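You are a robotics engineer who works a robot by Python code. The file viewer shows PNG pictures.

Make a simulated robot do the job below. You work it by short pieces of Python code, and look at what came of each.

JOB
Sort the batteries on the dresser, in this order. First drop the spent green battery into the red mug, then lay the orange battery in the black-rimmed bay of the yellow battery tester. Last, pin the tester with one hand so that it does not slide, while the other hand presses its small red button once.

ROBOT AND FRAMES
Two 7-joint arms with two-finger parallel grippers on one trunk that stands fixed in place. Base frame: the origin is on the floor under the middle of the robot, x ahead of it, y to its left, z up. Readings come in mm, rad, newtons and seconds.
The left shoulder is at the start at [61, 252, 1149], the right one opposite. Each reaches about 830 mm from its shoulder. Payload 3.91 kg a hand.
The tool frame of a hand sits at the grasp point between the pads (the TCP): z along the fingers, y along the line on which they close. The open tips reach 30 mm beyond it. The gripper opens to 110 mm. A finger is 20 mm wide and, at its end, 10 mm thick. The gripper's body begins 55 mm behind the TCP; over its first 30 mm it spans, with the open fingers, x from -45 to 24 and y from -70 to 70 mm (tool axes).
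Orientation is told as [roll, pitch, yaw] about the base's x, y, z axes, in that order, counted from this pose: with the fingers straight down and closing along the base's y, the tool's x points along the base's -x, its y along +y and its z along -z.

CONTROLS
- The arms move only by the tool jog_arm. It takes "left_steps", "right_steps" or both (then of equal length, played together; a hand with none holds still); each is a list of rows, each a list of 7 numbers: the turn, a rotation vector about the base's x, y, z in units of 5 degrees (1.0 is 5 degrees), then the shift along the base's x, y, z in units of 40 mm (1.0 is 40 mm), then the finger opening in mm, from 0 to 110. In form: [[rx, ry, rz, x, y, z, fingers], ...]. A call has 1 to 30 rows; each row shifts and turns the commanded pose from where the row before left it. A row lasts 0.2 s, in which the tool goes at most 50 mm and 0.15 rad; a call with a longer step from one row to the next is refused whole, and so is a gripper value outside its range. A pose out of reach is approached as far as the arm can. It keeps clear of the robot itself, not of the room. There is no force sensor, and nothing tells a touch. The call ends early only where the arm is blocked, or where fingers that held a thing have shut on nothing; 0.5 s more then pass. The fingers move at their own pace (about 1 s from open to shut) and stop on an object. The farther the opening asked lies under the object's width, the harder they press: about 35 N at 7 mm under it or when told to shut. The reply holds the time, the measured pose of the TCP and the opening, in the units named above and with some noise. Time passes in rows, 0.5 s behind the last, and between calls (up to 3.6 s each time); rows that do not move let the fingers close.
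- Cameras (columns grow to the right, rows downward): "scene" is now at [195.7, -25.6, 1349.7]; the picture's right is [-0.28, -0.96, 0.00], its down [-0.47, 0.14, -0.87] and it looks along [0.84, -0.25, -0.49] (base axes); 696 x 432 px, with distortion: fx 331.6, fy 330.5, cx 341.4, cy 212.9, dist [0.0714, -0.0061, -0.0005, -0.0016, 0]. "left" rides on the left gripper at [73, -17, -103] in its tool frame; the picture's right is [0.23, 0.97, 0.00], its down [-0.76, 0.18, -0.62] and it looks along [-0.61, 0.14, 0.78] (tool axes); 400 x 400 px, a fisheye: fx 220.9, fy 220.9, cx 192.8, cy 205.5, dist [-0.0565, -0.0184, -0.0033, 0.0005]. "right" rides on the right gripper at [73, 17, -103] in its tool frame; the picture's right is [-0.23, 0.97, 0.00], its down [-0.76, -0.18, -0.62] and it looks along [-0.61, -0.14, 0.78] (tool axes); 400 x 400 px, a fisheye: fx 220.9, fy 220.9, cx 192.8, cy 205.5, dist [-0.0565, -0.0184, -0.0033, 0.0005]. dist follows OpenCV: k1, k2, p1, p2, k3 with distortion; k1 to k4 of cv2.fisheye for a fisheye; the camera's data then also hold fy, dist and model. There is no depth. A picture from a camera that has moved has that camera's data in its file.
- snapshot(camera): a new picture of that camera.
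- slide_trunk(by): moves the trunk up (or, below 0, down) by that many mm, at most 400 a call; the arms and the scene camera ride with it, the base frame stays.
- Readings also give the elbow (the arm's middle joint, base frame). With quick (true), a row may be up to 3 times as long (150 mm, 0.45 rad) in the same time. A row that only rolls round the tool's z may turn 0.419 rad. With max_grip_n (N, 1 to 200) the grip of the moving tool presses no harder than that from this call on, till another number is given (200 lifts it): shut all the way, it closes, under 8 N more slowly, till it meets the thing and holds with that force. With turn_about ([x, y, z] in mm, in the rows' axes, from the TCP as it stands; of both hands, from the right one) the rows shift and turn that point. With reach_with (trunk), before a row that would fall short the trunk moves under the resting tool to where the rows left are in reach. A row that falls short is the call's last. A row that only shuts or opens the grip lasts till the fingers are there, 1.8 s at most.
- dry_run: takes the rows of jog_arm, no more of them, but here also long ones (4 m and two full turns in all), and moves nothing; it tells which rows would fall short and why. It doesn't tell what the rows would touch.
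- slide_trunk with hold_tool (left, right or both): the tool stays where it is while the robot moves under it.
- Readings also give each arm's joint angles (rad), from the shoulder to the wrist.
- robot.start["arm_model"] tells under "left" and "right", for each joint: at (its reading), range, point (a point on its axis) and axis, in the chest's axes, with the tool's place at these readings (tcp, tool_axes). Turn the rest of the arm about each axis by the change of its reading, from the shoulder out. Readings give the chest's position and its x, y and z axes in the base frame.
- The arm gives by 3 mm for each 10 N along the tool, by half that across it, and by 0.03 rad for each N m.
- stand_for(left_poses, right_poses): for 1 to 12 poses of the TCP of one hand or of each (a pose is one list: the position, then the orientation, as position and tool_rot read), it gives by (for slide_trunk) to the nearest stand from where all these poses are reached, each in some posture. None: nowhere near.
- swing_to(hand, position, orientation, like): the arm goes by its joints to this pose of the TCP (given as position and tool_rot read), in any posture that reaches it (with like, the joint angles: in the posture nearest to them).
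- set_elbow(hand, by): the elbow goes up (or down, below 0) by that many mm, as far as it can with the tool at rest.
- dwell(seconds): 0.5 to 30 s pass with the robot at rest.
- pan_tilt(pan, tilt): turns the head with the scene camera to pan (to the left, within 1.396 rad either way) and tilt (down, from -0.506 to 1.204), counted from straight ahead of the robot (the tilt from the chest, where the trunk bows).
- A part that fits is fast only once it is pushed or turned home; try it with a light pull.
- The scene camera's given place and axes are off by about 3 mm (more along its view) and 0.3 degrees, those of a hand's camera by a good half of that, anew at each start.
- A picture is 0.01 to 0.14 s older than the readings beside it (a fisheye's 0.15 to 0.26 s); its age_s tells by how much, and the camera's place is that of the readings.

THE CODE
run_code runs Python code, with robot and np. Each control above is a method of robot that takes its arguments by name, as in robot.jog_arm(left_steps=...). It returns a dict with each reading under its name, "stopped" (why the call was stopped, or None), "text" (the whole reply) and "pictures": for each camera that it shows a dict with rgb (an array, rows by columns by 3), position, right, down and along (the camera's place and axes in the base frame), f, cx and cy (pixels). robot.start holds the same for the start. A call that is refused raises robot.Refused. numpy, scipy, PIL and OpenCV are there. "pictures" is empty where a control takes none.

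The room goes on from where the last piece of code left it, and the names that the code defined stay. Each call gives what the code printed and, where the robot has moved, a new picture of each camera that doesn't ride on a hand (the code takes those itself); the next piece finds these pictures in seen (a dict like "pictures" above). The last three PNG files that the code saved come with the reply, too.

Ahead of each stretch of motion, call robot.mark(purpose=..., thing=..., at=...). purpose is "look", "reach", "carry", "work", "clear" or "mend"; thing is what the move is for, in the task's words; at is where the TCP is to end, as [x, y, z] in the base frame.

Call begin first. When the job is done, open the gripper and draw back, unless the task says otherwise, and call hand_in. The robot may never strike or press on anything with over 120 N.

Request:
begin()

```text
The code runs in /workdir/runs/start0.
time_s: 0.0
left_position: [366.8, -11.2, 1252.7]
left_tool_rot: [-0.002, -0.001, -0.001]
left_finger_gap: 110.2
left_joint angles: [2.531, 0.141, -1.25, 1.552, -1.033, 1.927, -1.546]
left_elbow: [346.0, 270.6, 1317.7]
right_position: [252.5, -350.6, 1276.9]
right_tool_rot: [0.0, 0.001, 0.0]
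right_finger_gap: 110.0
right_joint angles: [0.698, 2.108, 0.578, 2.049, -0.644, 1.939, -2.379]
right_elbow: [39.6, -531.3, 1333.6]
trunk travel left (down, up): [-412.0, 103.0]
chest position: [43.1, 0.4, 1158.8]
chest axes: [[0.9018, -0.0004, -0.4322], [0.0004, 1.0, 0.0], [0.4322, -0.0002, 0.9018]]
head pan, tilt: [-0.284, 0.511]
at 0 s; pictures: scene
```

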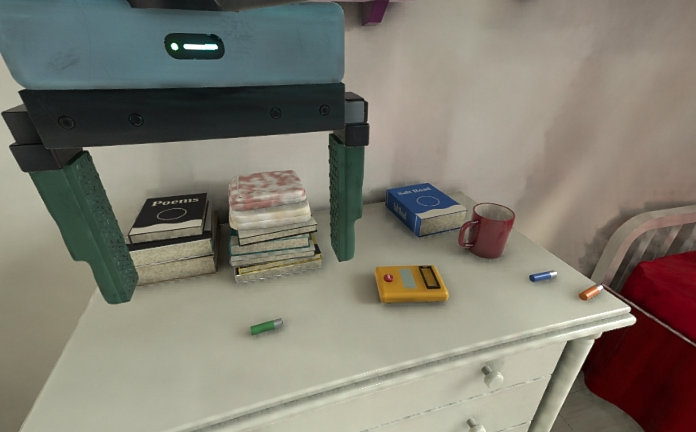

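```python
from PIL import Image
import cv2
print(robot.start.keys())
print(robot.start['arm_model'])
P={}
for c in ['scene','left','right']:
    r=robot.snapshot(camera=c)
    p=r['pictures'][c]; P[c]=p
    print(c,{k:v for k,v in p.items() if k!='rgb'})
    im=Image.fromarray(p['rgb']); im.resize((im.width*2,im.height*2),Image.LANCZOS).save(c+'.png')
print(r['text'])
```

```text
dict_keys(['stopped', 'text', 'time_s', 'left_position', 'left_tool_rot', 'left_finger_gap', 'left_joint angles', 'left_elbow', 'right_position', 'right_tool_rot', 'right_finger_gap', 'right_joint angles', 'right_elbow', 'trunk travel left (down, up)', 'chest position', 'chest axes', 'head pan, tilt', 'pictures', 'arm_model'])
{'left': {'at': [2.53125, 0.14155, -1.25, 1.55212, -1.03358, 1.92684, -1.54619], 'range': [[-1.15192, 2.96706], [-0.40143, 2.56563], [-2.56563, 2.56563], [0.03491, 2.51327], [-2.86234, 2.86234], [-2.00713, 2.00713], [-3.00197, 3.00197]], 'point': [[20.0, 182.0, 0.0], [20.0, 252.0, 0.0], [76.7, 266.1, 81.0], [203.4, 270.8, 278.7], [203.7, 183.5, 332.9], [168.0, -12.2, 396.8], [191.8, -12.3, 347.2]], 'axis': [[0.0, -1.0, 0.0], [-0.8195, 0.0, 0.5731], [-0.5674, -0.1411, -0.8113], [0.8032, -0.3122, -0.5074], [0.171, 0.9367, -0.3056], [0.9013, -0.0234, 0.4326], [-0.4327, 0.0009, 0.9016]], 'slides': [False, False, False, False, False, False, False], 'tcp': [250.2, -12.4, 225.5], 'tool_axes': [[-0.9016, -0.0012, -0.4327], [-0.0007, 1.0, -0.0014], [0.4327, -0.0009, -0.9016]]}, 'right': {'at': [0.69848, 2.10906, 0.5777, 2.04937, -0.64438, 1.93854, -2.37941], 'range': [[-1.15192, 2.96706], [-0.40143, 2.56563], [-2.56563, 2.56563], [0.03491, 2.51327], [-2.86234, 2.86234], [-2.00713, 2.00713], [-3.00197, 3.00197]], 'point': [[20.0, -182.0, 0.0], [20.0, -252.0, 0.0], [-12.9, -337.7, 39.2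], [-79.5, -529.3, 157.6], [-39.0, -485.0, 241.0], [55.7, -350.5, 369.7], [79.5, -350.5, 320.1]], 'axis': [[0.0, -1.0, 0.0], [-0.7658, 0.0, -0.6431], [-0.3297, -0.8586, 0.3926], [-0.8808, 0.4295, 0.1995], [0.4536, 0.644, 0.6161], [-0.6224, 0.7237, -0.2982], [0.4322, 0.0001, -0.9018]], 'slides': [False, False, False, False, False, False, False], 'tcp': [137.9, -350.5, 198.4], 'tool_axes': [[-0.9018, 0.0005, -0.4322], [0.0004, 1.0, 0.0003], [0.4322, 0.0001, -0.9018]]}}
scene {'position': array([ 195.7,  -25.6, 1349.7]), 'right': array([-0.2814, -0.9596,  0.    ]), 'down': array([-0.4703,  0.1379, -0.8717]), 'along': array([ 0.8364, -0.2453, -0.4901]), 'f': 331.6, 'cx': 341.4, 'cy': 212.9, 'fy': 330.5, 'dist': array([ 0.0714, -0.0061, -0.0005, -0.0016,  0.    ]), 'model': 'radial', 'age_s': 0.028}
left {'position': array([ 294. ,  -28.8, 1355.6]), 'right': array([-0.2295,  0.9733, -0.001 ]), 'down': array([0.7602, 0.1799, 0.6242]), 'along': array([ 0.6077,  0.1425, -0.7813]), 'f': 220.9, 'cx': 192.8, 'cy': 205.5, 'fy': 220.9, 'dist': array([-0.0565, -0.0184, -0.0033,  0.0005]), 'model': 'fisheye', 'age_s': 0.237}
right {'position': array([ 179.2, -333.5, 1378.1]), 'right': array([2.281e-01, 9.736e-01, 5.000e-04]), 'down': array([ 0.7621, -0.1789,  0.6222]), 'along': array([ 0.6059, -0.1416, -0.7829]), 'f': 220.9, 'cx': 192.8, 'cy': 205.5, 'fy': 220.9, 'dist': array([-0.0565, -0.0184, -0.0033,  0.0005]), 'model': 'fisheye', 'age_s': 0.253}
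taken
at 0 s; pictures: scene.png, left.png, right.png
```

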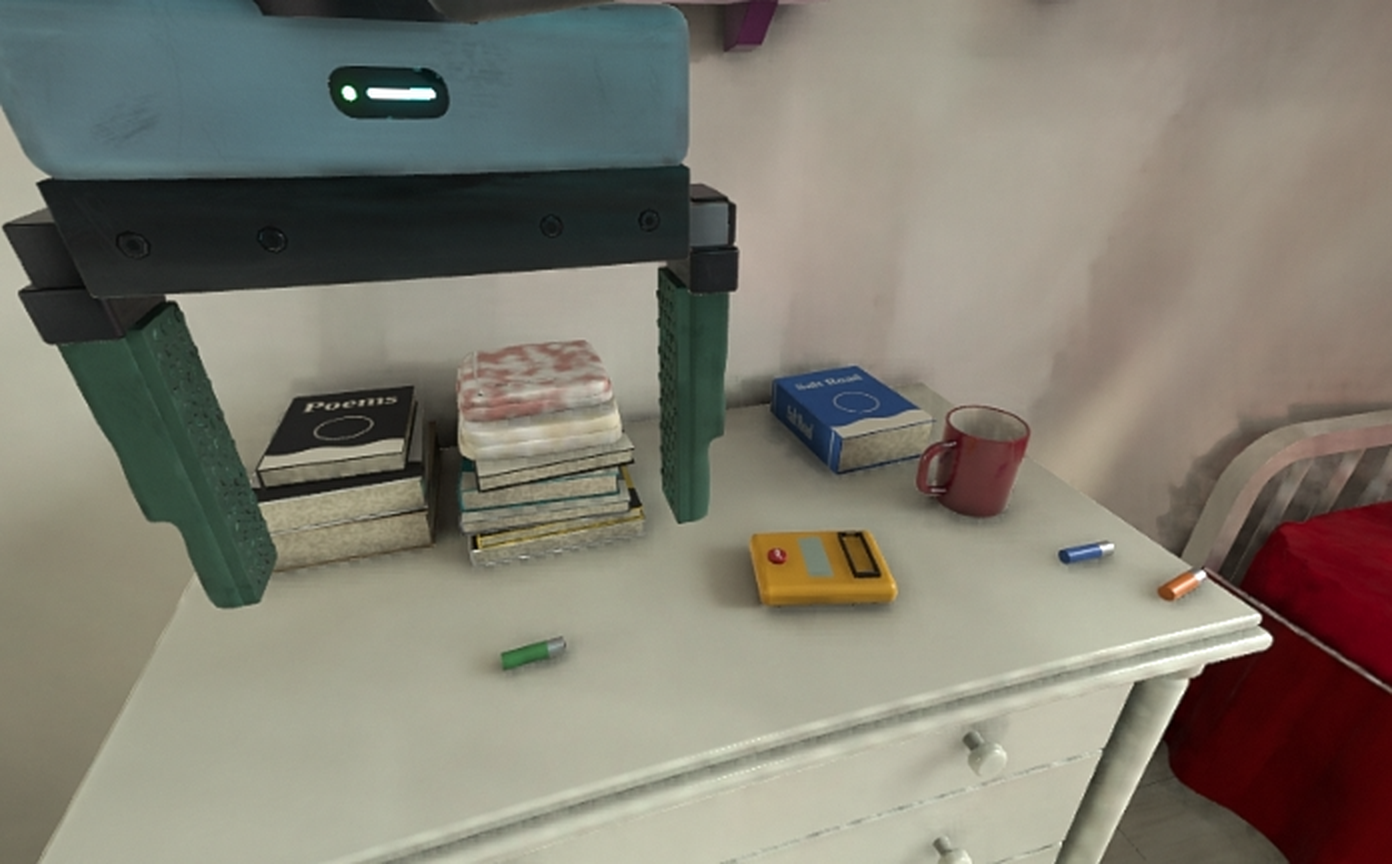

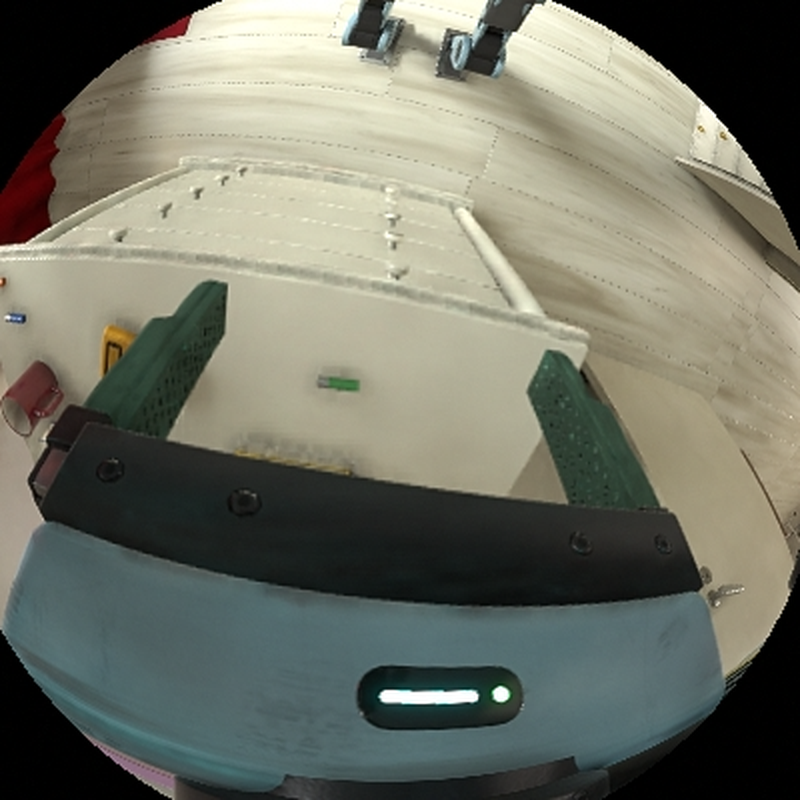

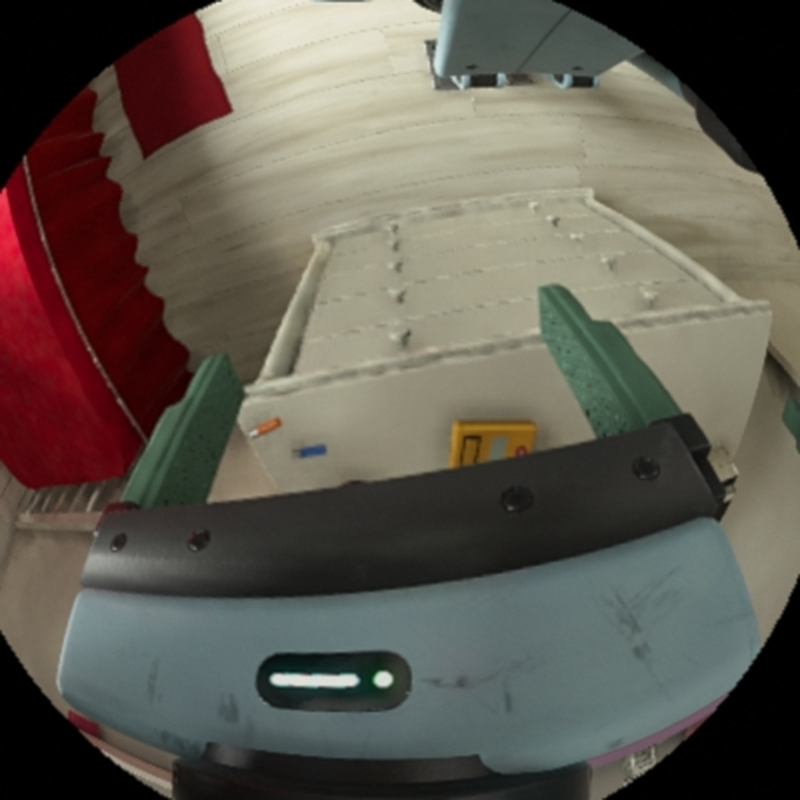

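```python
from scipy.spatial.transform import Rotation as Rot
def K(p): return np.array([[p['f'],0,p['cx']],[0,p.get('fy',p['f']),p['cy']],[0,0,1.]])
def RM(p): return np.array([p['right'],p['down'],p['along']],float).T
def ray(p,u,v):
    pt=np.array([[[u,v]]],float)
    if p['model']=='fisheye':
        x,y=(u-p['cx'])/p['f'],(v-p['cy'])/p['fy']; td=np.hypot(x,y); t=td; k=p['dist']
        for i in range(30):
            t=t-(t*(1+k[0]*t**2+k[1]*t**4+k[2]*t**6+k[3]*t**8)-td)/(1+3*k[0]*t**2+5*k[1]*t**4+7*k[2]*t**6+9*k[3]*t**8)
        d=np.array([x/td*np.sin(t),y/td*np.sin(t),np.cos(t)])
    else:
        n=cv2.undistortPoints(pt,K(p),np.array(p['dist']))[0,0]; d=np.array([n[0],n[1],1.])
    d=RM(p)@d
    return np.array(p['position'],float), d/np.linalg.norm(d)
def proj(p,X):
    X=np.atleast_2d(np.array(X,float)); c=(X-p['position'])@RM(p)
    if p['model']=='fisheye':
        r=np.hypot(c[:,0],c[:,1]); t=np.arctan2(r,c[:,2]); k=p['dist']
        td=t*(1+k[0]*t**2+k[1]*t**4+k[2]*t**6+k[3]*t**8)
        return np.c_[p['cx']+p['f']*td*c[:,0]/r,p['cy']+p['fy']*td*c[:,1]/r]
    return cv2.projectPoints(c,np.zeros(3),np.zeros(3),K(p),np.array(p['dist']))[0][:,0]
def onz(p,u,v,z):
    o,d=ray(p,u,v); return o+d*(z-o[2])/d[2]
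def tri(*obs):
    A=np.zeros((3,3));b=np.zeros(3);rs=[]
    for p,u,v in obs:
        o,d=ray(p,u,v);M=np.eye(3)-np.outer(d,d);A+=M;b+=M@o;rs.append((M,o))
    X=np.linalg.solve(A,b); return X.round(1),[round(float(np.linalg.norm(M@(X-o))),1) for M,o in rs]
from PIL import ImageDraw
def crop(p,x0,y0,x1,y1,s=8,name=None,pts=None,step=10):
    im=Image.fromarray(p['rgb']).crop((x0,y0,x1,y1)).resize(((x1-x0)*s,(y1-y0)*s),Image.BICUBIC)
    d=ImageDraw.Draw(im)
    for x in range((x0+step-1)//step*step,x1,step):
        X=(x-x0+.5)*s; d.line([X,0,X,8],fill=(255,0,255)); d.text((X+2,8),str(x),fill=(255,0,255))
    for y in range((y0+step-1)//step*step,y1,step):
        Y=(y-y0+.5)*s; d.line([0,Y,8,Y],fill=(255,0,255)); d.text((10,Y-5),str(y),fill=(255,0,255))
    if pts is not None:
        for u,v in proj(p,pts):
            X,Y=(u-x0+.5)*s,(v-y0+.5)*s; d.ellipse([X-2,Y-2,X+2,Y+2],fill=(0,255,255))
    if name: im.save(name)
    return im
def mosaic(ims,name):
    W=sum(i.width for i in ims);H=max(i.height for i in ims);m=Image.new('RGB',(W,H));x=0
    for i in ims: m.paste(i,(x,0));x+=i.width
    m.save(name)
crop(P['scene'],360,190,630,320,5,'a.png')
mosaic([crop(P['scene'],240,305,300,345,10),crop(P['left'],145,170,195,210,10)],'b.png')
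crop(P['right'],110,185,280,250,8,'c.png')
```

```text
at 0 s; pictures: a.png, b.png, c.png
```

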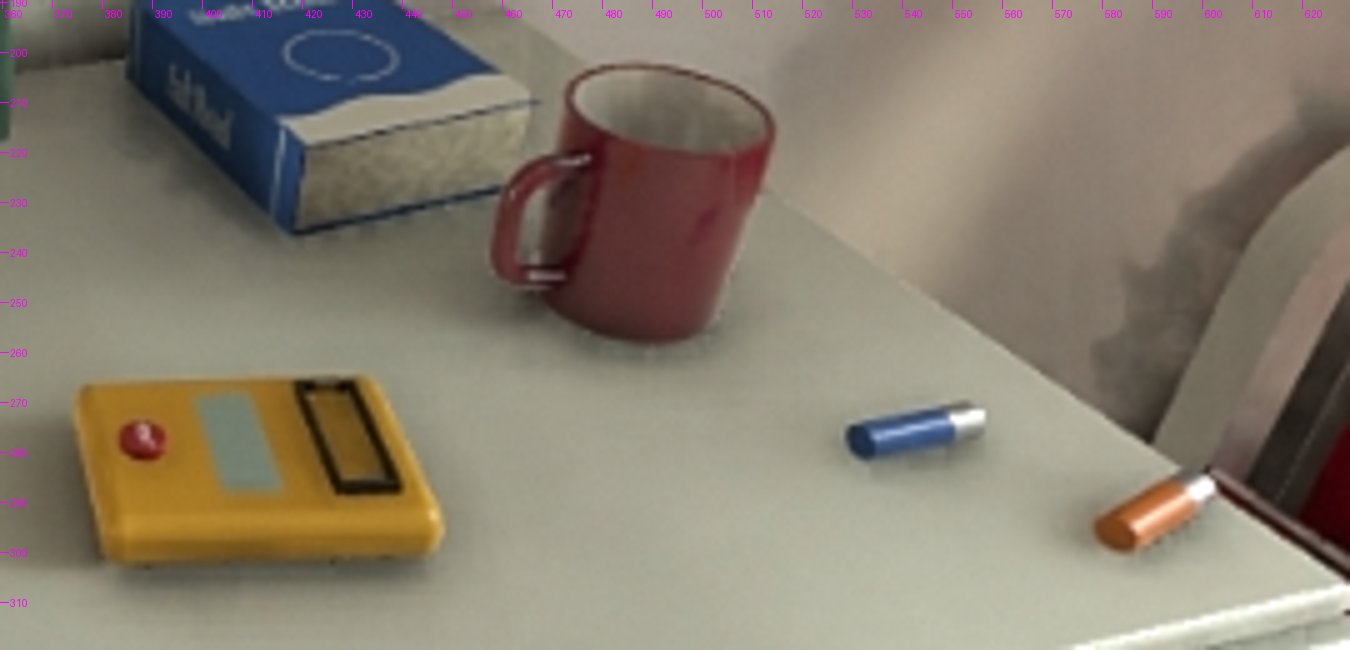

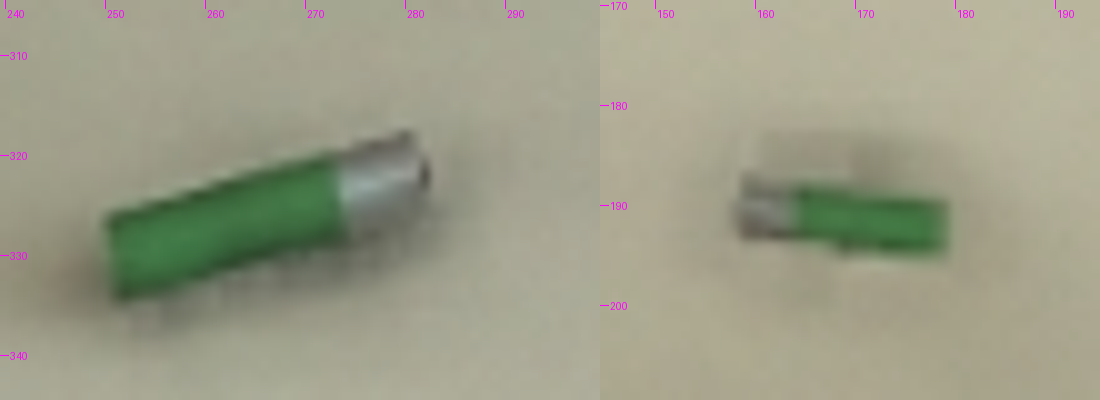

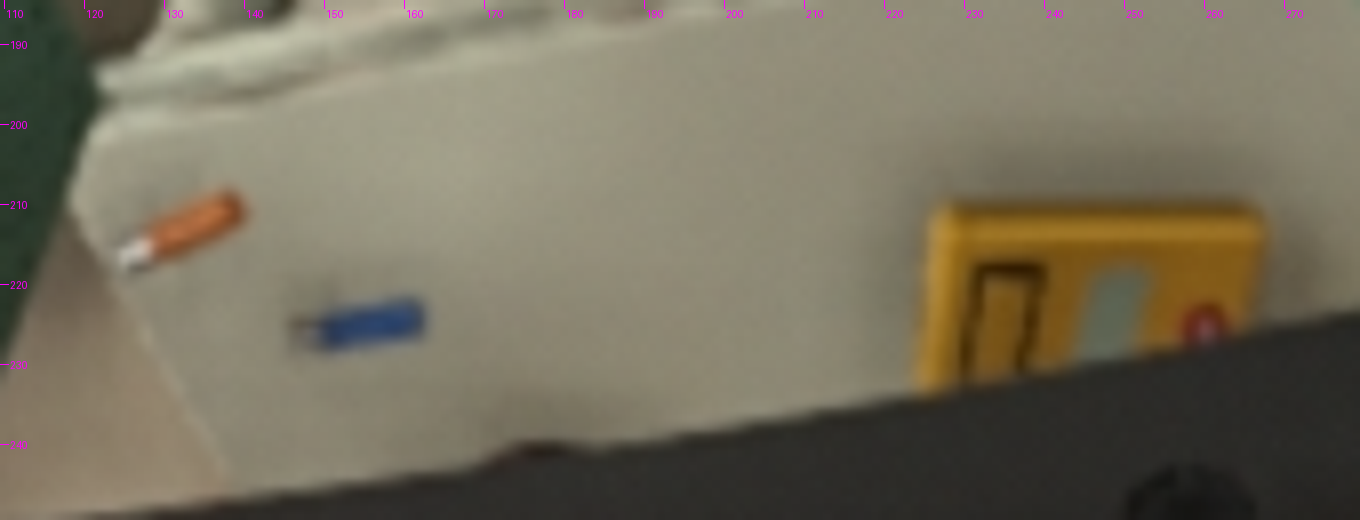

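```python
S,L,R=P['scene'],P['left'],P['right']
print('green neg',tri((S,250.5,330.5),(L,179,192.3)))
print('green pos',tri((S,281.5,322),(L,158.3,190.2)))
print('green band',tri((S,273.3,324.5),(L,164,190.8)))
print('orange neg',tri((S,582.5,296),(R,139,210)))
print('orange band',tri((S,597,288.3),(R,128.3,215.3)))
print('blue neg',tri((S,531.7,277.7),(R,162,224)))
print('blue band',tri((S,549,274.5),(R,149.5,226)))
print('button',tri((S,388,277),(R,260,225)))
print('bay near-left',tri((S,426.5,287.5),(R,239.7,217.8)))
print('bay near-right',tri((S,439,287.3),(R,231.3,217.6)))
crop(L,0,120,90,230,9,'a.png')
```

```text
green neg (array([605.3,   8.9, 913.5]), [0.5, 0.5])
green pos (array([618. , -42. , 903.1]), [0.2, 0.2])
green band (array([616.5, -27.8, 903.3]), [0.4, 0.4])
orange neg (array([ 512.6, -562.3,  924.4]), [0.5, 0.5])
orange band (array([ 518.5, -597.2,  930. ]), [0.3, 0.3])
blue neg (array([ 576.2, -516.3,  924. ]), [0.2, 0.2])
blue band (array([ 575.6, -554.8,  924.1]), [0.0, 0.0])
button (array([ 629.6, -243.1,  943.2]), [1.3, 1.3])
bay near-left (array([ 588. , -299. ,  941.2]), [0.4, 0.4])
bay near-right (array([ 583.4, -321.5,  939.8]), [0.7, 0.7])
at 0 s; pictures: a.png
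```

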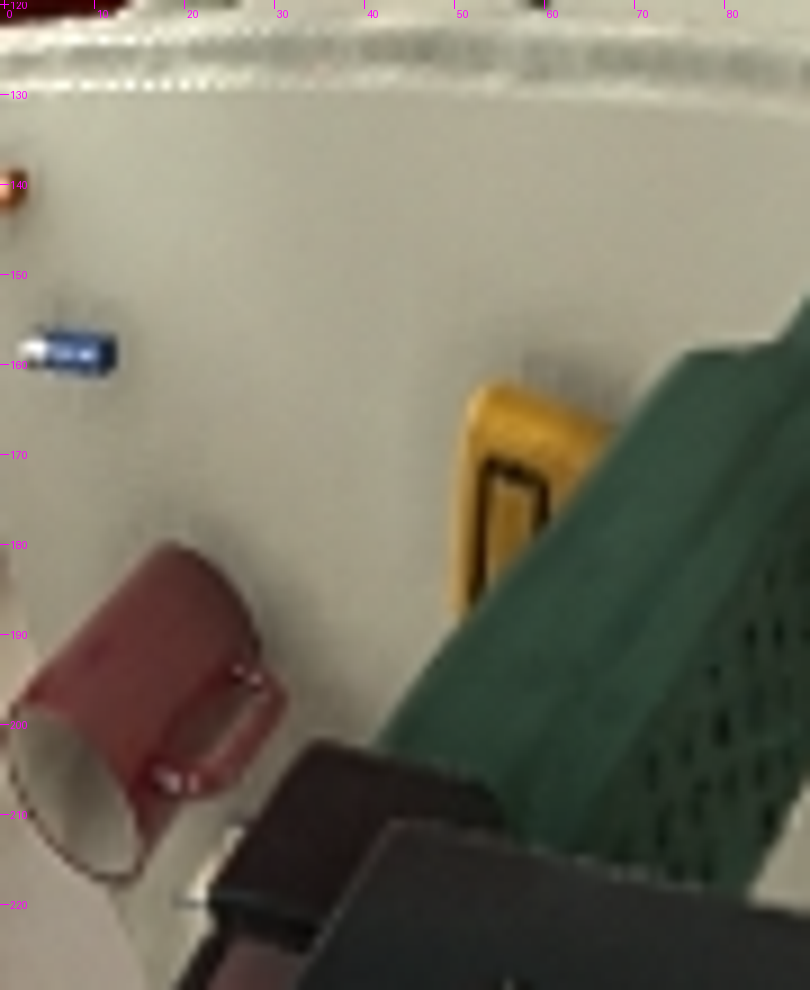

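```python
for n,uv in dict(gneg=(250.5,330.5),gpos=(281.5,322),oneg=(582.5,296),opos=(601,286),bneg=(531.7,277.7),bpos=(555,273)).items(): print(n,onz(S,*uv,924).round(1))
print('L green',onz(L,179,192.3,924).round(1),onz(L,158.3,190.2,924).round(1))
for n,uv in dict(fl=(376,266.5),fr=(434,264.5),nl=(382,293.5),nr=(447,292.5),btn=(388,278),b1=(419,266.5),b2=(430.5,266),b3=(439,287.3),b4=(426.5,287.5)).items(): print(n,onz(S,*uv,941).round(1))
print('mug rim',tri((S,493.5,211.3),(L,7.7,207.8)))
for z in [995,1005,1015,1025]:
    pts=np.array([onz(S,*uv,z) for uv in [(472.5,208.5),(514.5,215),(488,202),(500,220.5),(480,216),(505,206)]])
    A=np.c_[2*pts[:,:2],np.ones(6)];s=np.linalg.lstsq(A,(pts[:,:2]**2).sum(1),rcond=None)[0]
    print(z,s[:2],np.sqrt(s[2]+s[0]**2+s[1]**2))
pts=np.array([onz(S,*uv,917) for uv in [(468.5,249),(477,255),(488,258),(497,257),(502,253)]]);print(pts)
A=np.c_[2*pts[:,:2],np.ones(5)];s=np.linalg.lstsq(A,(pts[:,:2]**2).sum(1),rcond=None)[0];print(s[:2],np.sqrt(s[2]+s[0]**2+s[1]**2))
for uv in [(630,308),(590,278),(462,192),(300,392),(170,428),(20,430),(95,290),(235,283),(322,268),(217,272),(418,236)]: print(uv,onz(S,*uv,917).round())
```

```text
gneg [595.4   7.6 924. ]
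gpos [598.3 -41.4 924. ]
oneg [ 513.5 -563.2  924. ]
opos [ 525.6 -617.5  924. ]
bneg [ 576.5 -516.4  924. ]
bpos [ 576.3 -569.3  924. ]
L green [597.9   8.5 924. ] [603.1 -41.3 924. ]
fl [ 669.  -234.7  941. ]
fr [ 643.5 -346.1  941. ]
nl [ 596.3 -217.1  941. ]
nr [ 567.7 -327.3  941. ]
btn [ 631.2 -243.6  941. ]
b1 [ 645.9 -315.   941. ]
b2 [ 641.2 -337.1  941. ]
b3 [ 583.2 -320.9  941. ]
b4 [ 588.7 -299.3  941. ]
mug rim (array([ 723.5, -530.8,  988.9]), [0.1, 0.1])
995 [ 716.9201654  -522.56066612] 41.756684082152276
1005 [ 702.22548918 -508.54993406] 40.57944460986715
1015 [ 687.53081297 -494.539202  ] 39.40220513757816
1025 [ 672.83613675 -480.52846994] 38.22496566527502
[[ 698.07958209 -466.01750236  917.        ]
 [ 674.01616981 -470.02570516  917.        ]
 [ 658.67632042 -485.48400181  917.        ]
 [ 656.59100462 -505.84781176  917.        ]
 [ 665.83558309 -525.67376193  917.        ]]
[ 691.11725925 -500.72125087] 35.36159216193386
(630, 308) [ 476. -622.  917.]
(590, 278) [ 554. -629.  917.]
(462, 192) [ 955. -622.  917.]
(300, 392) [478. -51. 917.]
(170, 428) [481. 106. 917.]
(20, 430) [535. 271. 917.]
(95, 290) [783. 271. 917.]
(235, 283) [727.  31. 917.]
(322, 268) [ 723. -139.  917.]
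(217, 272) [772.  65. 917.]
(418, 236) [ 776. -384.  917.]
at 0 s; pictures: none, as the robot has not moved
```

```python
from scipy.interpolate import PchipInterpolator
R0=np.diag([-1.,1,-1])
st=dict(robot.start)
def upd(r):
    for k,v in r.items():
        if k!='pictures': st[k]=v
    return r
def pose(h): return np.array(st[h+'_position'],float), Rot.from_euler('xyz',st[h+'_tool_rot'])
def E(r=0,p=0,y=0): return Rot.from_euler('xyz',[r,p,y],degrees=True)
def row(p0,r0,p1,r1,g): return list(np.degrees((r1*r0.inv()).as_rotvec())/5)+list((np.array(p1,float)-p0)/40)+[float(g)]
def longrows(h,wps):
    p,r=pose(h);out=[]
    for p1,r1,g in wps: out.append(row(p,r,p1,r1,g));p,r=np.array(p1,float),r1
    return out
for yg in [-86,94]:
    w=[([598,-17,1030],E(y=yg),45),([598,-17,950],E(y=yg),45),([598,-17,1060],E(y=yg),45),([693,-500,1070],E(y=-80 if yg<0 else 0),45),([693,-500,1010],E(y=-80 if yg<0 else 0),45),([693,-500,1070],E(y=-80 if yg<0 else 0),45),([520,-589,1020],E(y=-77),45),([520,-589,950],E(y=-77),45),([615,-318,1020],E(y=-15),45),([615,-318,975],E(y=-15),45)]
    r=robot.dry_run(right_steps=longrows('right',w));print(yg,r['text']);print(r.keys())
```

```text
-86 right hand would fall short: row 1, 2, 3, 4, 5, 6, 7 (row 1: joint 2 at its end (1 is at the shoulder); short by 196.0 mm and 0.541 rad; another posture of the arm reaches the last pose; with reach_with the robot looks for a place from which the rows are in reach)
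dict_keys(['stopped', 'text', 'right hand would fall short', 'pictures'])
94 right hand would fall short: row 1, 2, 3, 4, 5, 6, 7 (row 1: joint 2, 7 at its end (1 is at the shoulder); short by 196.0 mm and 0.611 rad; another posture of the arm reaches the last pose; with reach_with the robot looks for a place from which the rows are in reach)
dict_keys(['stopped', 'text', 'right hand would fall short', 'pictures'])
at 0 s; pictures: scene
```

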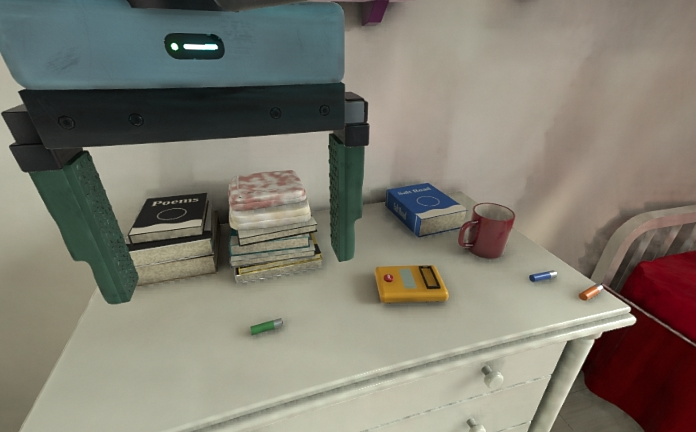

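```python
from scipy.optimize import least_squares
AM=robot.start['arm_model']
def fk(h,q,ch=None):
    m=AM[h];Rm=np.eye(3);t=np.zeros(3);pts=[]
    for i in range(7):
        a=np.array(m['axis'][i]);a=a/np.linalg.norm(a);p=np.array(m['point'][i])
        pts.append(Rm@p+t)
        Ri=Rot.from_rotvec(a*(q[i]-m['at'][i])).as_matrix()
        t=t+Rm@(p-Ri@p);Rm=Rm@Ri
    C=np.array(st['chest axes']).T;c=np.array(st['chest position'])
    if ch is not None: c,C=ch
    T=np.array(m['tool_axes']).T
    return c+C@(Rm@np.array(m['tcp'])+t), Rot.from_matrix(C@Rm@T@R0), np.array([c+C@p for p in pts])
for h in ['left','right']:
    p,r,pts=fk(h,st[h+'_joint angles']);print(p.round(),r.as_euler('xyz').round(3));print(pts.round())
def ik(h,p,r,q0,w=1.,ch=None):
    lo,hi=np.array(AM[h]['range']).T
    def f(q):
        P_,R_,_=fk(h,q,ch);return np.r_[P_-p,300*(R_*r.inv()).as_rotvec(),w*(q-q0)]
    s=least_squares(f,np.clip(q0,lo+1e-3,hi-1e-3),bounds=(lo,hi));return s.x,np.linalg.norm(s.fun[:6])
np.set_printoptions(suppress=True,precision=3,linewidth=160)
q0=np.array(st['right_joint angles'])
for nm,p,r in [('green',[598,-17,950],E(y=-86)),('green',[598,-17,950],E(y=94)),('mug',[693,-500,1060],E(y=-80)),('mug',[693,-500,1010],E(y=-80)),('or',[520,-589,950],E(y=-77)),('bay',[615,-318,975],E(y=-15))]:
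    q,e=ik('right',np.array(p),r,q0);print(nm,q,round(e,1),fk('right',q)[2][3].round())
    print(robot.stand_for(right_poses=[list(p)+list(r.as_euler('xyz'))])['text'])
```

```text
[ 366.  -12. 1254.] [-0.001  0.     0.   ]
[[  61.  182. 1150.]
 [  61.  252. 1150.]
 [ 147.  266. 1199.]
 [ 347.  271. 1322.]
 [ 371.  184. 1371.]
 [ 366.  -12. 1444.]
 [ 366.  -12. 1389.]]
[ 253. -350. 1278.] [ 0.001  0.001 -0.001]
[[  61. -182. 1150.]
 [  61. -252. 1150.]
 [  48. -337. 1200.]
 [  39. -529. 1335.]
 [ 112. -485. 1393.]
 [ 253. -351. 1468.]
 [ 253. -350. 1413.]]
green [-1.152  2.566  1.57   1.69  -1.618  1.335 -0.524] 127.9 [ 356. -408. 1142.]
by: -100.0
green [-1.01   2.566  1.344  1.995 -1.851  1.172 -3.002] 185.6 [ 355. -408. 1177.]
by: -100.0
mug [-0.964  2.566  1.565  0.412 -1.599  1.655 -1.912] 40.6 [ 353. -408. 1197.]
by: None
mug [-1.043  2.566  1.564  0.408 -1.585  1.585 -1.914] 35.7 [ 355. -408. 1174.]
by: None
or [-0.476  2.209  0.3    1.151 -0.877  1.139 -1.982] 0.0 [ 242. -514. 1251.]
by: -100.0
bay [-0.7    2.566  0.805  1.227 -1.034  1.238 -2.46 ] 0.0 [ 335. -415. 1251.]
by: -100.0
at 0 s; pictures: scene
```

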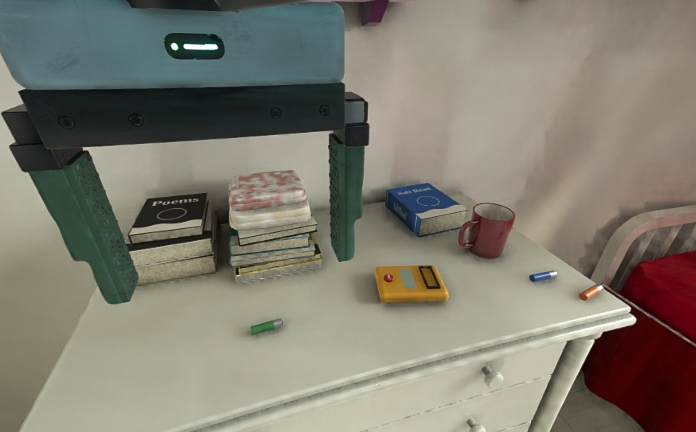

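```python
rng=np.random.default_rng(0)
lo,hi=np.array(AM['right']['range']).T
for yg in [-86,94]:
    sols=[]
    for i in range(60):
        qs=rng.uniform(lo,hi)
        q,e=ik('right',np.array([598,-17,1030.]),E(y=yg),qs,w=0.01)
        if e<1:
            q,e=ik('right',np.array([598,-17,1030.]),E(y=yg),q,w=0.01)
            sols.append((np.linalg.norm(q-q0),q))
    sols.sort(key=lambda s:s[0])
    print(yg)
    for d,q in sols[:12]: print(round(d,2),q,fk('right',q)[2][3].round())
```

```text
-86
3.73 [ 1.825 -0.044 -0.891  1.002 -2.152  2.007 -0.795] [ 390. -214. 1105.]
3.73 [ 1.825 -0.044 -0.891  1.002 -2.152  2.007 -0.795] [ 390. -214. 1105.]
3.73 [ 1.825 -0.044 -0.891  1.002 -2.152  2.007 -0.795] [ 390. -214. 1105.]
3.77 [ 1.936  0.025 -1.142  1.002 -1.881  1.88  -0.73 ] [ 394. -233. 1135.]
3.83 [ 2.037  0.059 -1.352  1.002 -1.674  1.767 -0.706] [ 395. -242. 1163.]
3.85 [ 2.053  0.062 -1.384  1.002 -1.644  1.749 -0.704] [ 395. -243. 1168.]
4.0 [ 2.201  0.068 -1.679  1.002 -1.366  1.59  -0.715] [ 390. -245. 1208.]
4.02 [ 2.215  0.066 -1.706  1.002 -1.339  1.575 -0.718] [ 389. -244. 1212.]
4.02 [ 2.215  0.066 -1.707  1.002 -1.339  1.575 -0.718] [ 389. -244. 1212.]
4.04 [ 2.231  0.064 -1.737  1.002 -1.31   1.559 -0.722] [ 389. -244. 1216.]
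4.08 [ 2.258  0.059 -1.793  1.002 -1.258  1.53  -0.73 ] [ 387. -242. 1223.]
4.11 [ 2.284  0.052 -1.845  1.002 -1.207  1.503 -0.74 ] [ 385. -240. 1230.]
94
5.47 [ 1.825 -0.044 -0.891  1.003  0.99  -2.007 -0.795] [ 390. -214. 1105.]
5.47 [ 1.825 -0.044 -0.891  1.003  0.99  -2.007 -0.795] [ 390. -214. 1105.]
5.47 [ 1.825 -0.044 -0.891  1.003  0.99  -2.007 -0.795] [ 390. -214. 1105.]
5.47 [ 1.825 -0.044 -0.891  1.003  0.99  -2.007 -0.795] [ 390. -214. 1105.]
5.47 [ 1.825 -0.044 -0.891  1.003  0.99  -2.007 -0.795] [ 390. -214. 1105.]
5.47 [ 1.83  -0.039 -0.904  1.003  1.005 -2.001 -0.791] [ 390. -215. 1107.]
5.49 [ 1.857 -0.02  -0.967  1.003  1.075 -1.97  -0.771] [ 392. -221. 1114.]
5.56 [ 1.945  0.029 -1.161  1.003  1.28  -1.87  -0.727] [ 394. -234. 1138.]
5.65 [ 2.047  0.061 -1.371  1.003  1.486 -1.756 -0.705] [ 395. -243. 1166.]
5.75 [ 2.155  0.071 -1.587  1.003  1.69  -1.639 -0.707] [ 392. -246. 1196.]
5.81 [ 2.205  0.068 -1.685  1.003  1.782 -1.587 -0.715] [ 390. -245. 1209.]
5.82 [ 2.218  0.066 -1.711  1.003  1.807 -1.573 -0.718] [ 389. -244. 1212.]
at 0 s; pictures: none, as the robot has not moved
```

```python
qg=np.array([2.2,0.068,-1.679,1.002,-1.366,1.59,-0.715])
for s in np.linspace(0,1,11):
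    p,r,pts=fk('right',q0+(qg-q0)*s);print(round(s,1),p.round(),r.as_euler('xyz',degrees=True).round(),'elb',pts[3].round(),'wr',pts[5].round())
def lean(yaw,deg,az):
    # fingers lean so that the tips point toward azimuth az
    a=np.radians(az);ax=np.array([np.sin(a),-np.cos(a),0]);return Rot.from_rotvec(ax*np.radians(deg))*E(y=yaw)
print(lean(0,20,0).apply([0,0,-1]))
for dg in [10,15,20,25]:
  for z in [1070,1010]:
    q,e=ik('right',np.array([690,-498,z]),lean(-80,dg,-21),qg,w=.3);print(dg,z,q,round(e,1),fk('right',q)[2][3].round())
for p,r in [([520,-589,950],E(y=-77)),([615,-318,975],E(y=-15))]:
    q,e=ik('right',np.array(p),r,qg,w=.3);print(q,round(e,1),fk('right',q)[2][3].round())
```

```text
0.0 [ 253. -350. 1278.] [ 0.  0. -0.] elb [  39. -529. 1335.] wr [ 253. -351. 1468.]
0.1 [ 283. -400. 1260.] [ 16.   1. -17.] elb [  41. -563. 1270.] wr [ 270. -450. 1443.]
0.2 [ 322. -434. 1224.] [ 28.   9. -29.] elb [  62. -581. 1205.] wr [ 302. -524. 1390.]
0.3 [ 371. -441. 1177.] [ 34.  22. -37.] elb [ 102. -583. 1148.] wr [ 354. -561. 1324.]
0.4 [ 428. -416. 1130.] [ 34.  34. -43.] elb [ 155. -569. 1105.] wr [ 422. -553. 1261.]
0.5 [ 482. -360. 1090.] [ 26.  44. -50.] elb [ 217. -539. 1081.] wr [ 493. -504. 1213.]
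0.6 [ 526. -282. 1061.] [ 13.  47. -60.] elb [ 277. -496. 1077.] wr [ 556. -421. 1187.]
0.7 [ 555. -198. 1041.] [ -1.  43. -71.] elb [ 330. -441. 1093.] wr [ 599. -319. 1181.]
0.8 [ 571. -120. 1028.] [ -8.  31. -77.] elb [ 369. -379. 1124.] wr [ 619. -210. 1188.]
0.9 [ 582.  -59. 1021.] [ -8.  16. -81.] elb [ 389. -312. 1164.] wr [ 616. -107. 1202.]
1.0 [ 598.  -17. 1029.] [ -0.  -0. -86.] elb [ 390. -245. 1208.] wr [ 598.  -17. 1219.]
[ 0.342  0.    -0.94 ]
10 1070 [ 2.212  0.456 -1.755  0.187 -1.46   1.537 -2.022] 7.2 [ 368. -372. 1205.]
10 1010 [ 2.113  0.461 -1.75   0.188 -1.437  1.453 -2.022] 1.2 [ 371. -373. 1174.]
15 1070 [ 2.24   0.606 -1.754  0.503 -1.5    1.45  -1.857] 0.0 [ 345. -417. 1209.]
15 1010 [ 2.149  0.666 -1.754  0.62  -1.51   1.347 -1.791] 0.0 [ 339. -434. 1181.]
20 1070 [ 2.259  0.719 -1.761  0.74  -1.557  1.361 -1.727] 0.0 [ 324. -449. 1209.]
20 1010 [ 2.166  0.756 -1.771  0.812 -1.57   1.255 -1.678] 0.0 [ 321. -459. 1183.]
25 1070 [ 2.272  0.795 -1.771  0.901 -1.619  1.277 -1.63 ] 0.0 [ 308. -469. 1208.]
25 1010 [ 2.179  0.823 -1.791  0.955 -1.639  1.169 -1.581] 0.0 [ 306. -476. 1184.]
[ 2.13   1.179 -1.779  1.151 -1.489  1.493 -1.834] 0.0 [ 215. -548. 1161.]
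[ 2.125  0.701 -1.716  1.226 -1.468  1.528 -2.363] 0.0 [ 333. -444. 1175.]
at 0 s; pictures: none, as the robot has not moved
```

```python
robot.mark(purpose='reach',thing='green battery',at=[598,-17,950])
r=upd(robot.swing_to(hand='right',position=[598,-17,1020],orientation=[0,0,np.radians(-86)],like=list(qg)))
print(r['text'])
def snap(c,name=None,s=2):
    r=robot.snapshot(camera=c);p=r['pictures'][c]
    if name:
        im=Image.fromarray(p['rgb']); im.resize((im.width*s,im.height*s),Image.LANCZOS).save(name)
    return p
R1=snap('right','a.png');S1=snap('scene');L1=snap('left')
```

```text
time_s: 5.8
left_position: [366.7, -11.0, 1252.8]
left_tool_rot: [-0.002, -0.001, 0.001]
left_finger_gap: 110.2
left_joint angles: [2.532, 0.141, -1.25, 1.55, -1.033, 1.929, -1.546]
left_elbow: [346.0, 270.6, 1317.7]
right_position: [597.5, -17.4, 1019.5]
right_tool_rot: [0.001, 0.005, -1.502]
right_finger_gap: 110.0
right_joint angles: [2.178, 0.073, -1.663, 1.012, -1.389, 1.585, -0.707]
right_elbow: [392.0, -248.7, 1202.6]
trunk travel left (down, up): [-412.0, 103.0]
chest position: [43.2, 0.5, 1158.5]
chest axes: [[0.9015, -0.0001, -0.4327], [0.0, 1.0, -0.0001], [0.4327, 0.0001, 0.9015]]
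head pan, tilt: [-0.284, 0.511]
at 6 s; pictures: scene, a.png
```

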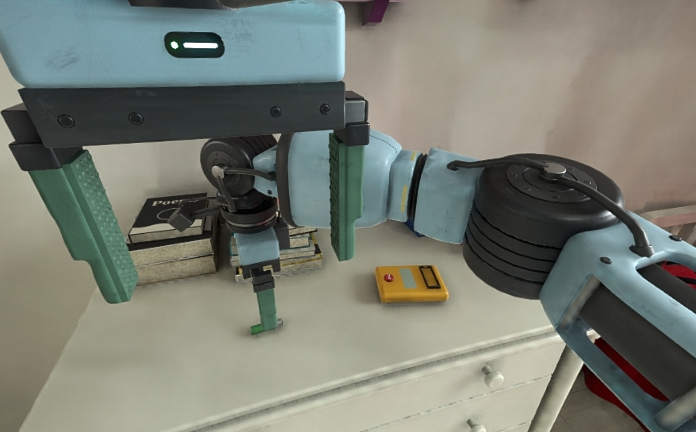

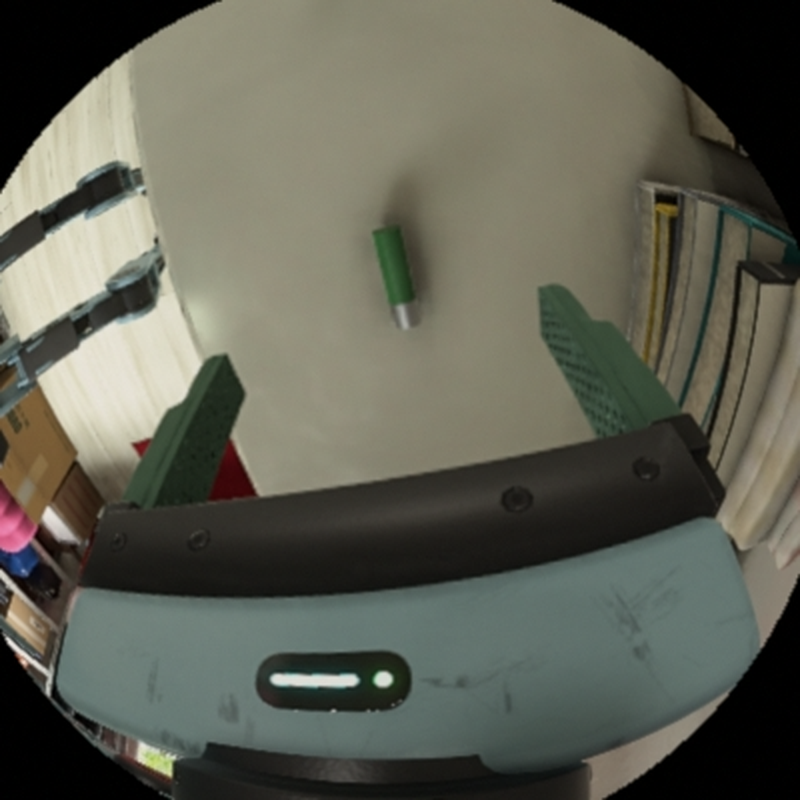

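```python
crop(R1,170,100,230,175,12,'a.png')
```

```text
at 6 s; pictures: a.png
```

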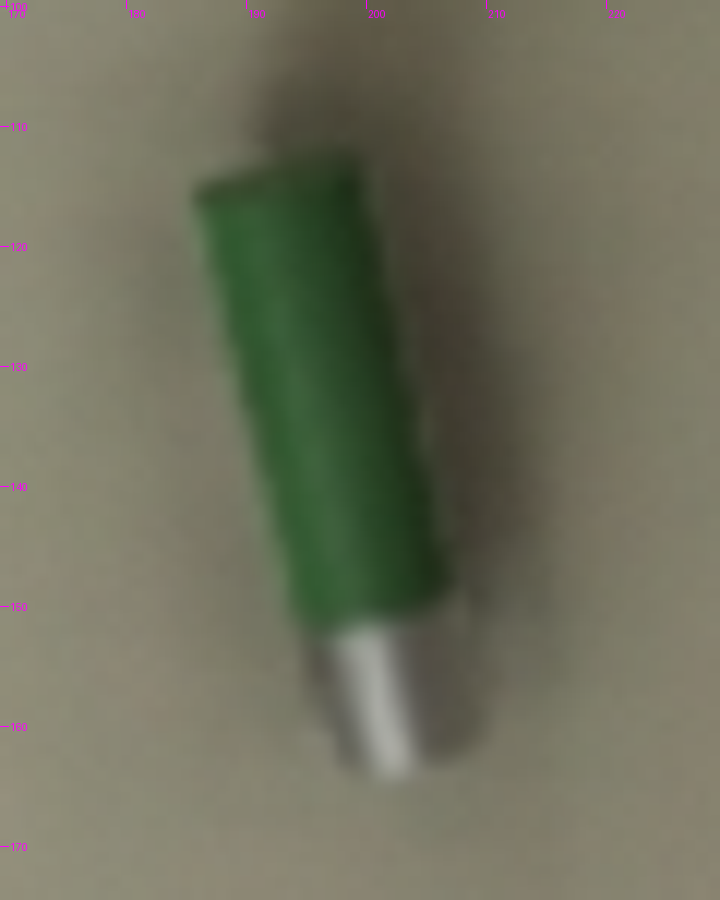

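```python
print('neg',tri((S,250.5,330.5),(R1,192.5,114.2)),tri((L,179,192.3),(R1,192.5,114.2)))
print('band',tri((S,273.3,324.5),(R1,200.8,149.8)),tri((L,164,190.8),(R1,200.8,149.8)))
print('pos',tri((S,281.3,322),(R1,203.7,161.7)))
for z in [920,923,926]:
    a,b=onz(R1,192.5,114.2,z),onz(R1,203.7,161.7,z);print(z,a,b,(a+b)/2,np.linalg.norm(a-b),np.degrees(np.arctan2(*(b-a)[[1,0]])),np.linalg.norm(onz(R1,185.6,116,z)-onz(R1,199.6,112.7,z)))
```

```text
neg (array([600.4,   6.9, 919.3]), [1.3, 1.3]) (array([600.4,   7.5, 921.6]), [1.4, 1.4])
band (array([602.2, -30.1, 920.2]), [2.3, 2.3]) (array([602.4, -28.9, 924.8]), [1.7, 1.7])
pos (array([603.1, -43.3, 921. ]), [2.5, 2.5])
920 [600.834   5.8   920.   ] [604.08 -46.42 920.  ] [602.457 -20.31  920.   ] 52.32065304577759 -86.44256374417748 13.486191393776934
923 [600.962   6.554 923.   ] [604.16  -44.896 923.   ] [602.561 -19.171 923.   ] 51.54896199790476 -86.44256374417748 13.287280016287616
926 [601.09    7.307 926.   ] [604.24  -43.372 926.   ] [602.665 -18.032 926.   ] 50.777270950031934 -86.44256374417748 13.088368638798185
at 6 s; pictures: none, as the robot has not moved
```

```python
def path(h,wps,v=36.,w=0.11,n=None,g0=None,minn=3):
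    # smooth path through waypoints (pos,rot,gap); eased; v = top mm/row, w = top rad/row
    p0,r0=pose(h);g0=st[h+'_finger_gap'] if g0 is None else g0
    Ps=[p0]+[np.array(x[0],float) for x in wps];Rs=[r0]+[x[1] for x in wps];Gs=[min(110,max(0,g0))]+[x[2] for x in wps]
    V=np.array([(r*r0.inv()).as_rotvec() for r in Rs])
    d=[max(np.linalg.norm(Ps[i+1]-Ps[i])/v,(Rs[i+1]*Rs[i].inv()).magnitude()/w,1e-3) for i in range(len(wps))]
    t=np.r_[0,np.cumsum(d)]
    f=PchipInterpolator(t,np.c_[np.array(Ps),V,Gs])
    N=n or max(minn,int(np.ceil(t[-1]*1.4)))
    while True:
        u=np.linspace(0,1,N+1);s=(0.3*u+0.7*(3*u**2-2*u**3))*t[-1];X=f(s)
        rows=[row(X[i,:3],Rot.from_rotvec(X[i,3:6]),X[i+1,:3],Rot.from_rotvec(X[i+1,3:6]),np.clip(X[i+1,6],0,110)) for i in range(N)]
        A=np.array(rows)
        if (np.linalg.norm(A[:,3:6],axis=1).max()*40<49 and np.radians(np.linalg.norm(A[:,:3],axis=1).max()*5)<0.147) or n: return rows
        N+=1
def show(r):
    print('stopped',r['stopped'],'t',r['time_s'])
    for h in ['left','right']: print(h,r[h+'_position'],np.degrees(r[h+'_tool_rot']).round(1),'gap',r[h+'_finger_gap'],'q',r[h+'_joint angles'],'elb',r[h+'_elbow'])
    print('chest',r['chest position'])
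def go(h,wps,extra=[],kw={},**k):
    rows=path(h,wps,**k)+extra;r=upd(robot.jog_arm(**{h+'_steps':rows},**kw));print(len(rows),'rows');show(r);return r
robot.mark(purpose='reach',thing='green battery',at=[602,-19,949])
r=go('right',[([602,-19,949],E(y=-86.4),36)],g0=36,v=18)
R2=snap('right','a.png');S2=snap('scene');crop(S2,230,270,310,350,10,'b.png')
```

```text
6 rows
stopped None t 7.4
left [366.8, -11.3, 1252.7] [ 0.  -0.1 -0.1] gap 110.2 q [2.532, 0.141, -1.25, 1.552, -1.033, 1.929, -1.546] elb [346.0, 270.6, 1317.7]
right [603.4, -18.0, 949.7] [  0.    0.  -86.1] gap 35.8 q [2.07, 0.066, -1.71, 0.998, -1.452, 1.487, -0.716] elb [395.6, -246.0, 1161.5]
chest [43.3, 0.3, 1158.5]
at 7 s; pictures: scene, a.png, b.png
```

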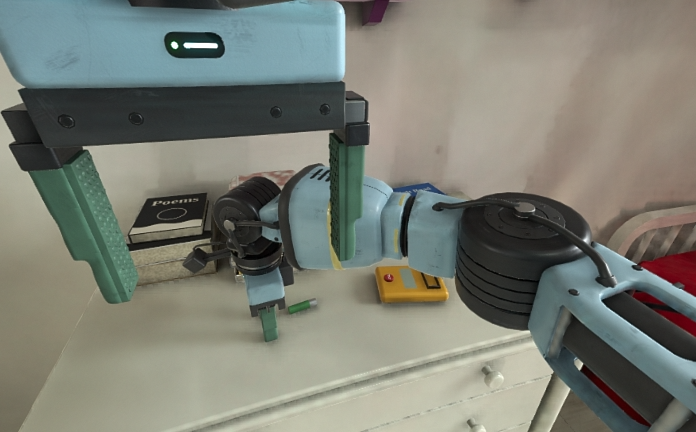

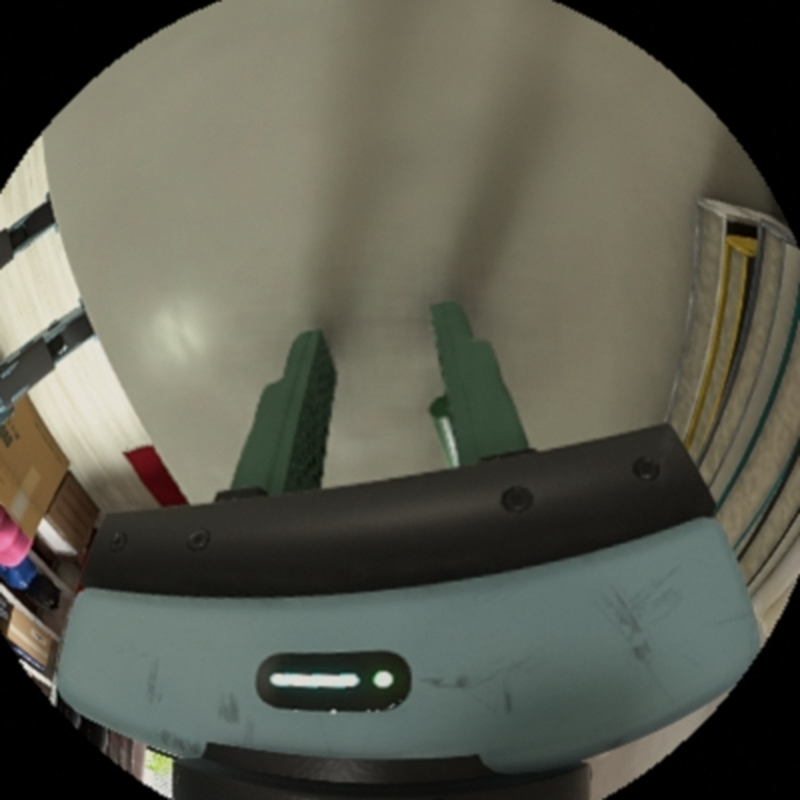

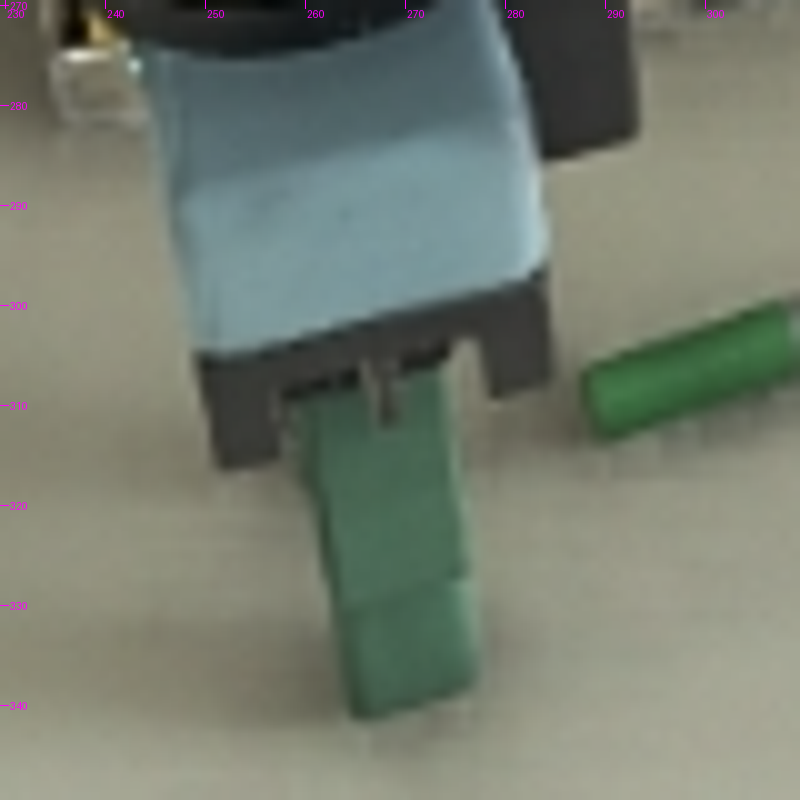

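```python
S3=snap('scene');R3=snap('right');L3=snap('left','c.png')
mosaic([crop(S2,275,285,330,325,10),crop(S3,275,285,330,325,10)],'a.png')
crop(R3,190,180,260,250,10,'b.png')
```

```text
at 7 s; pictures: c.png, a.png, b.png
```

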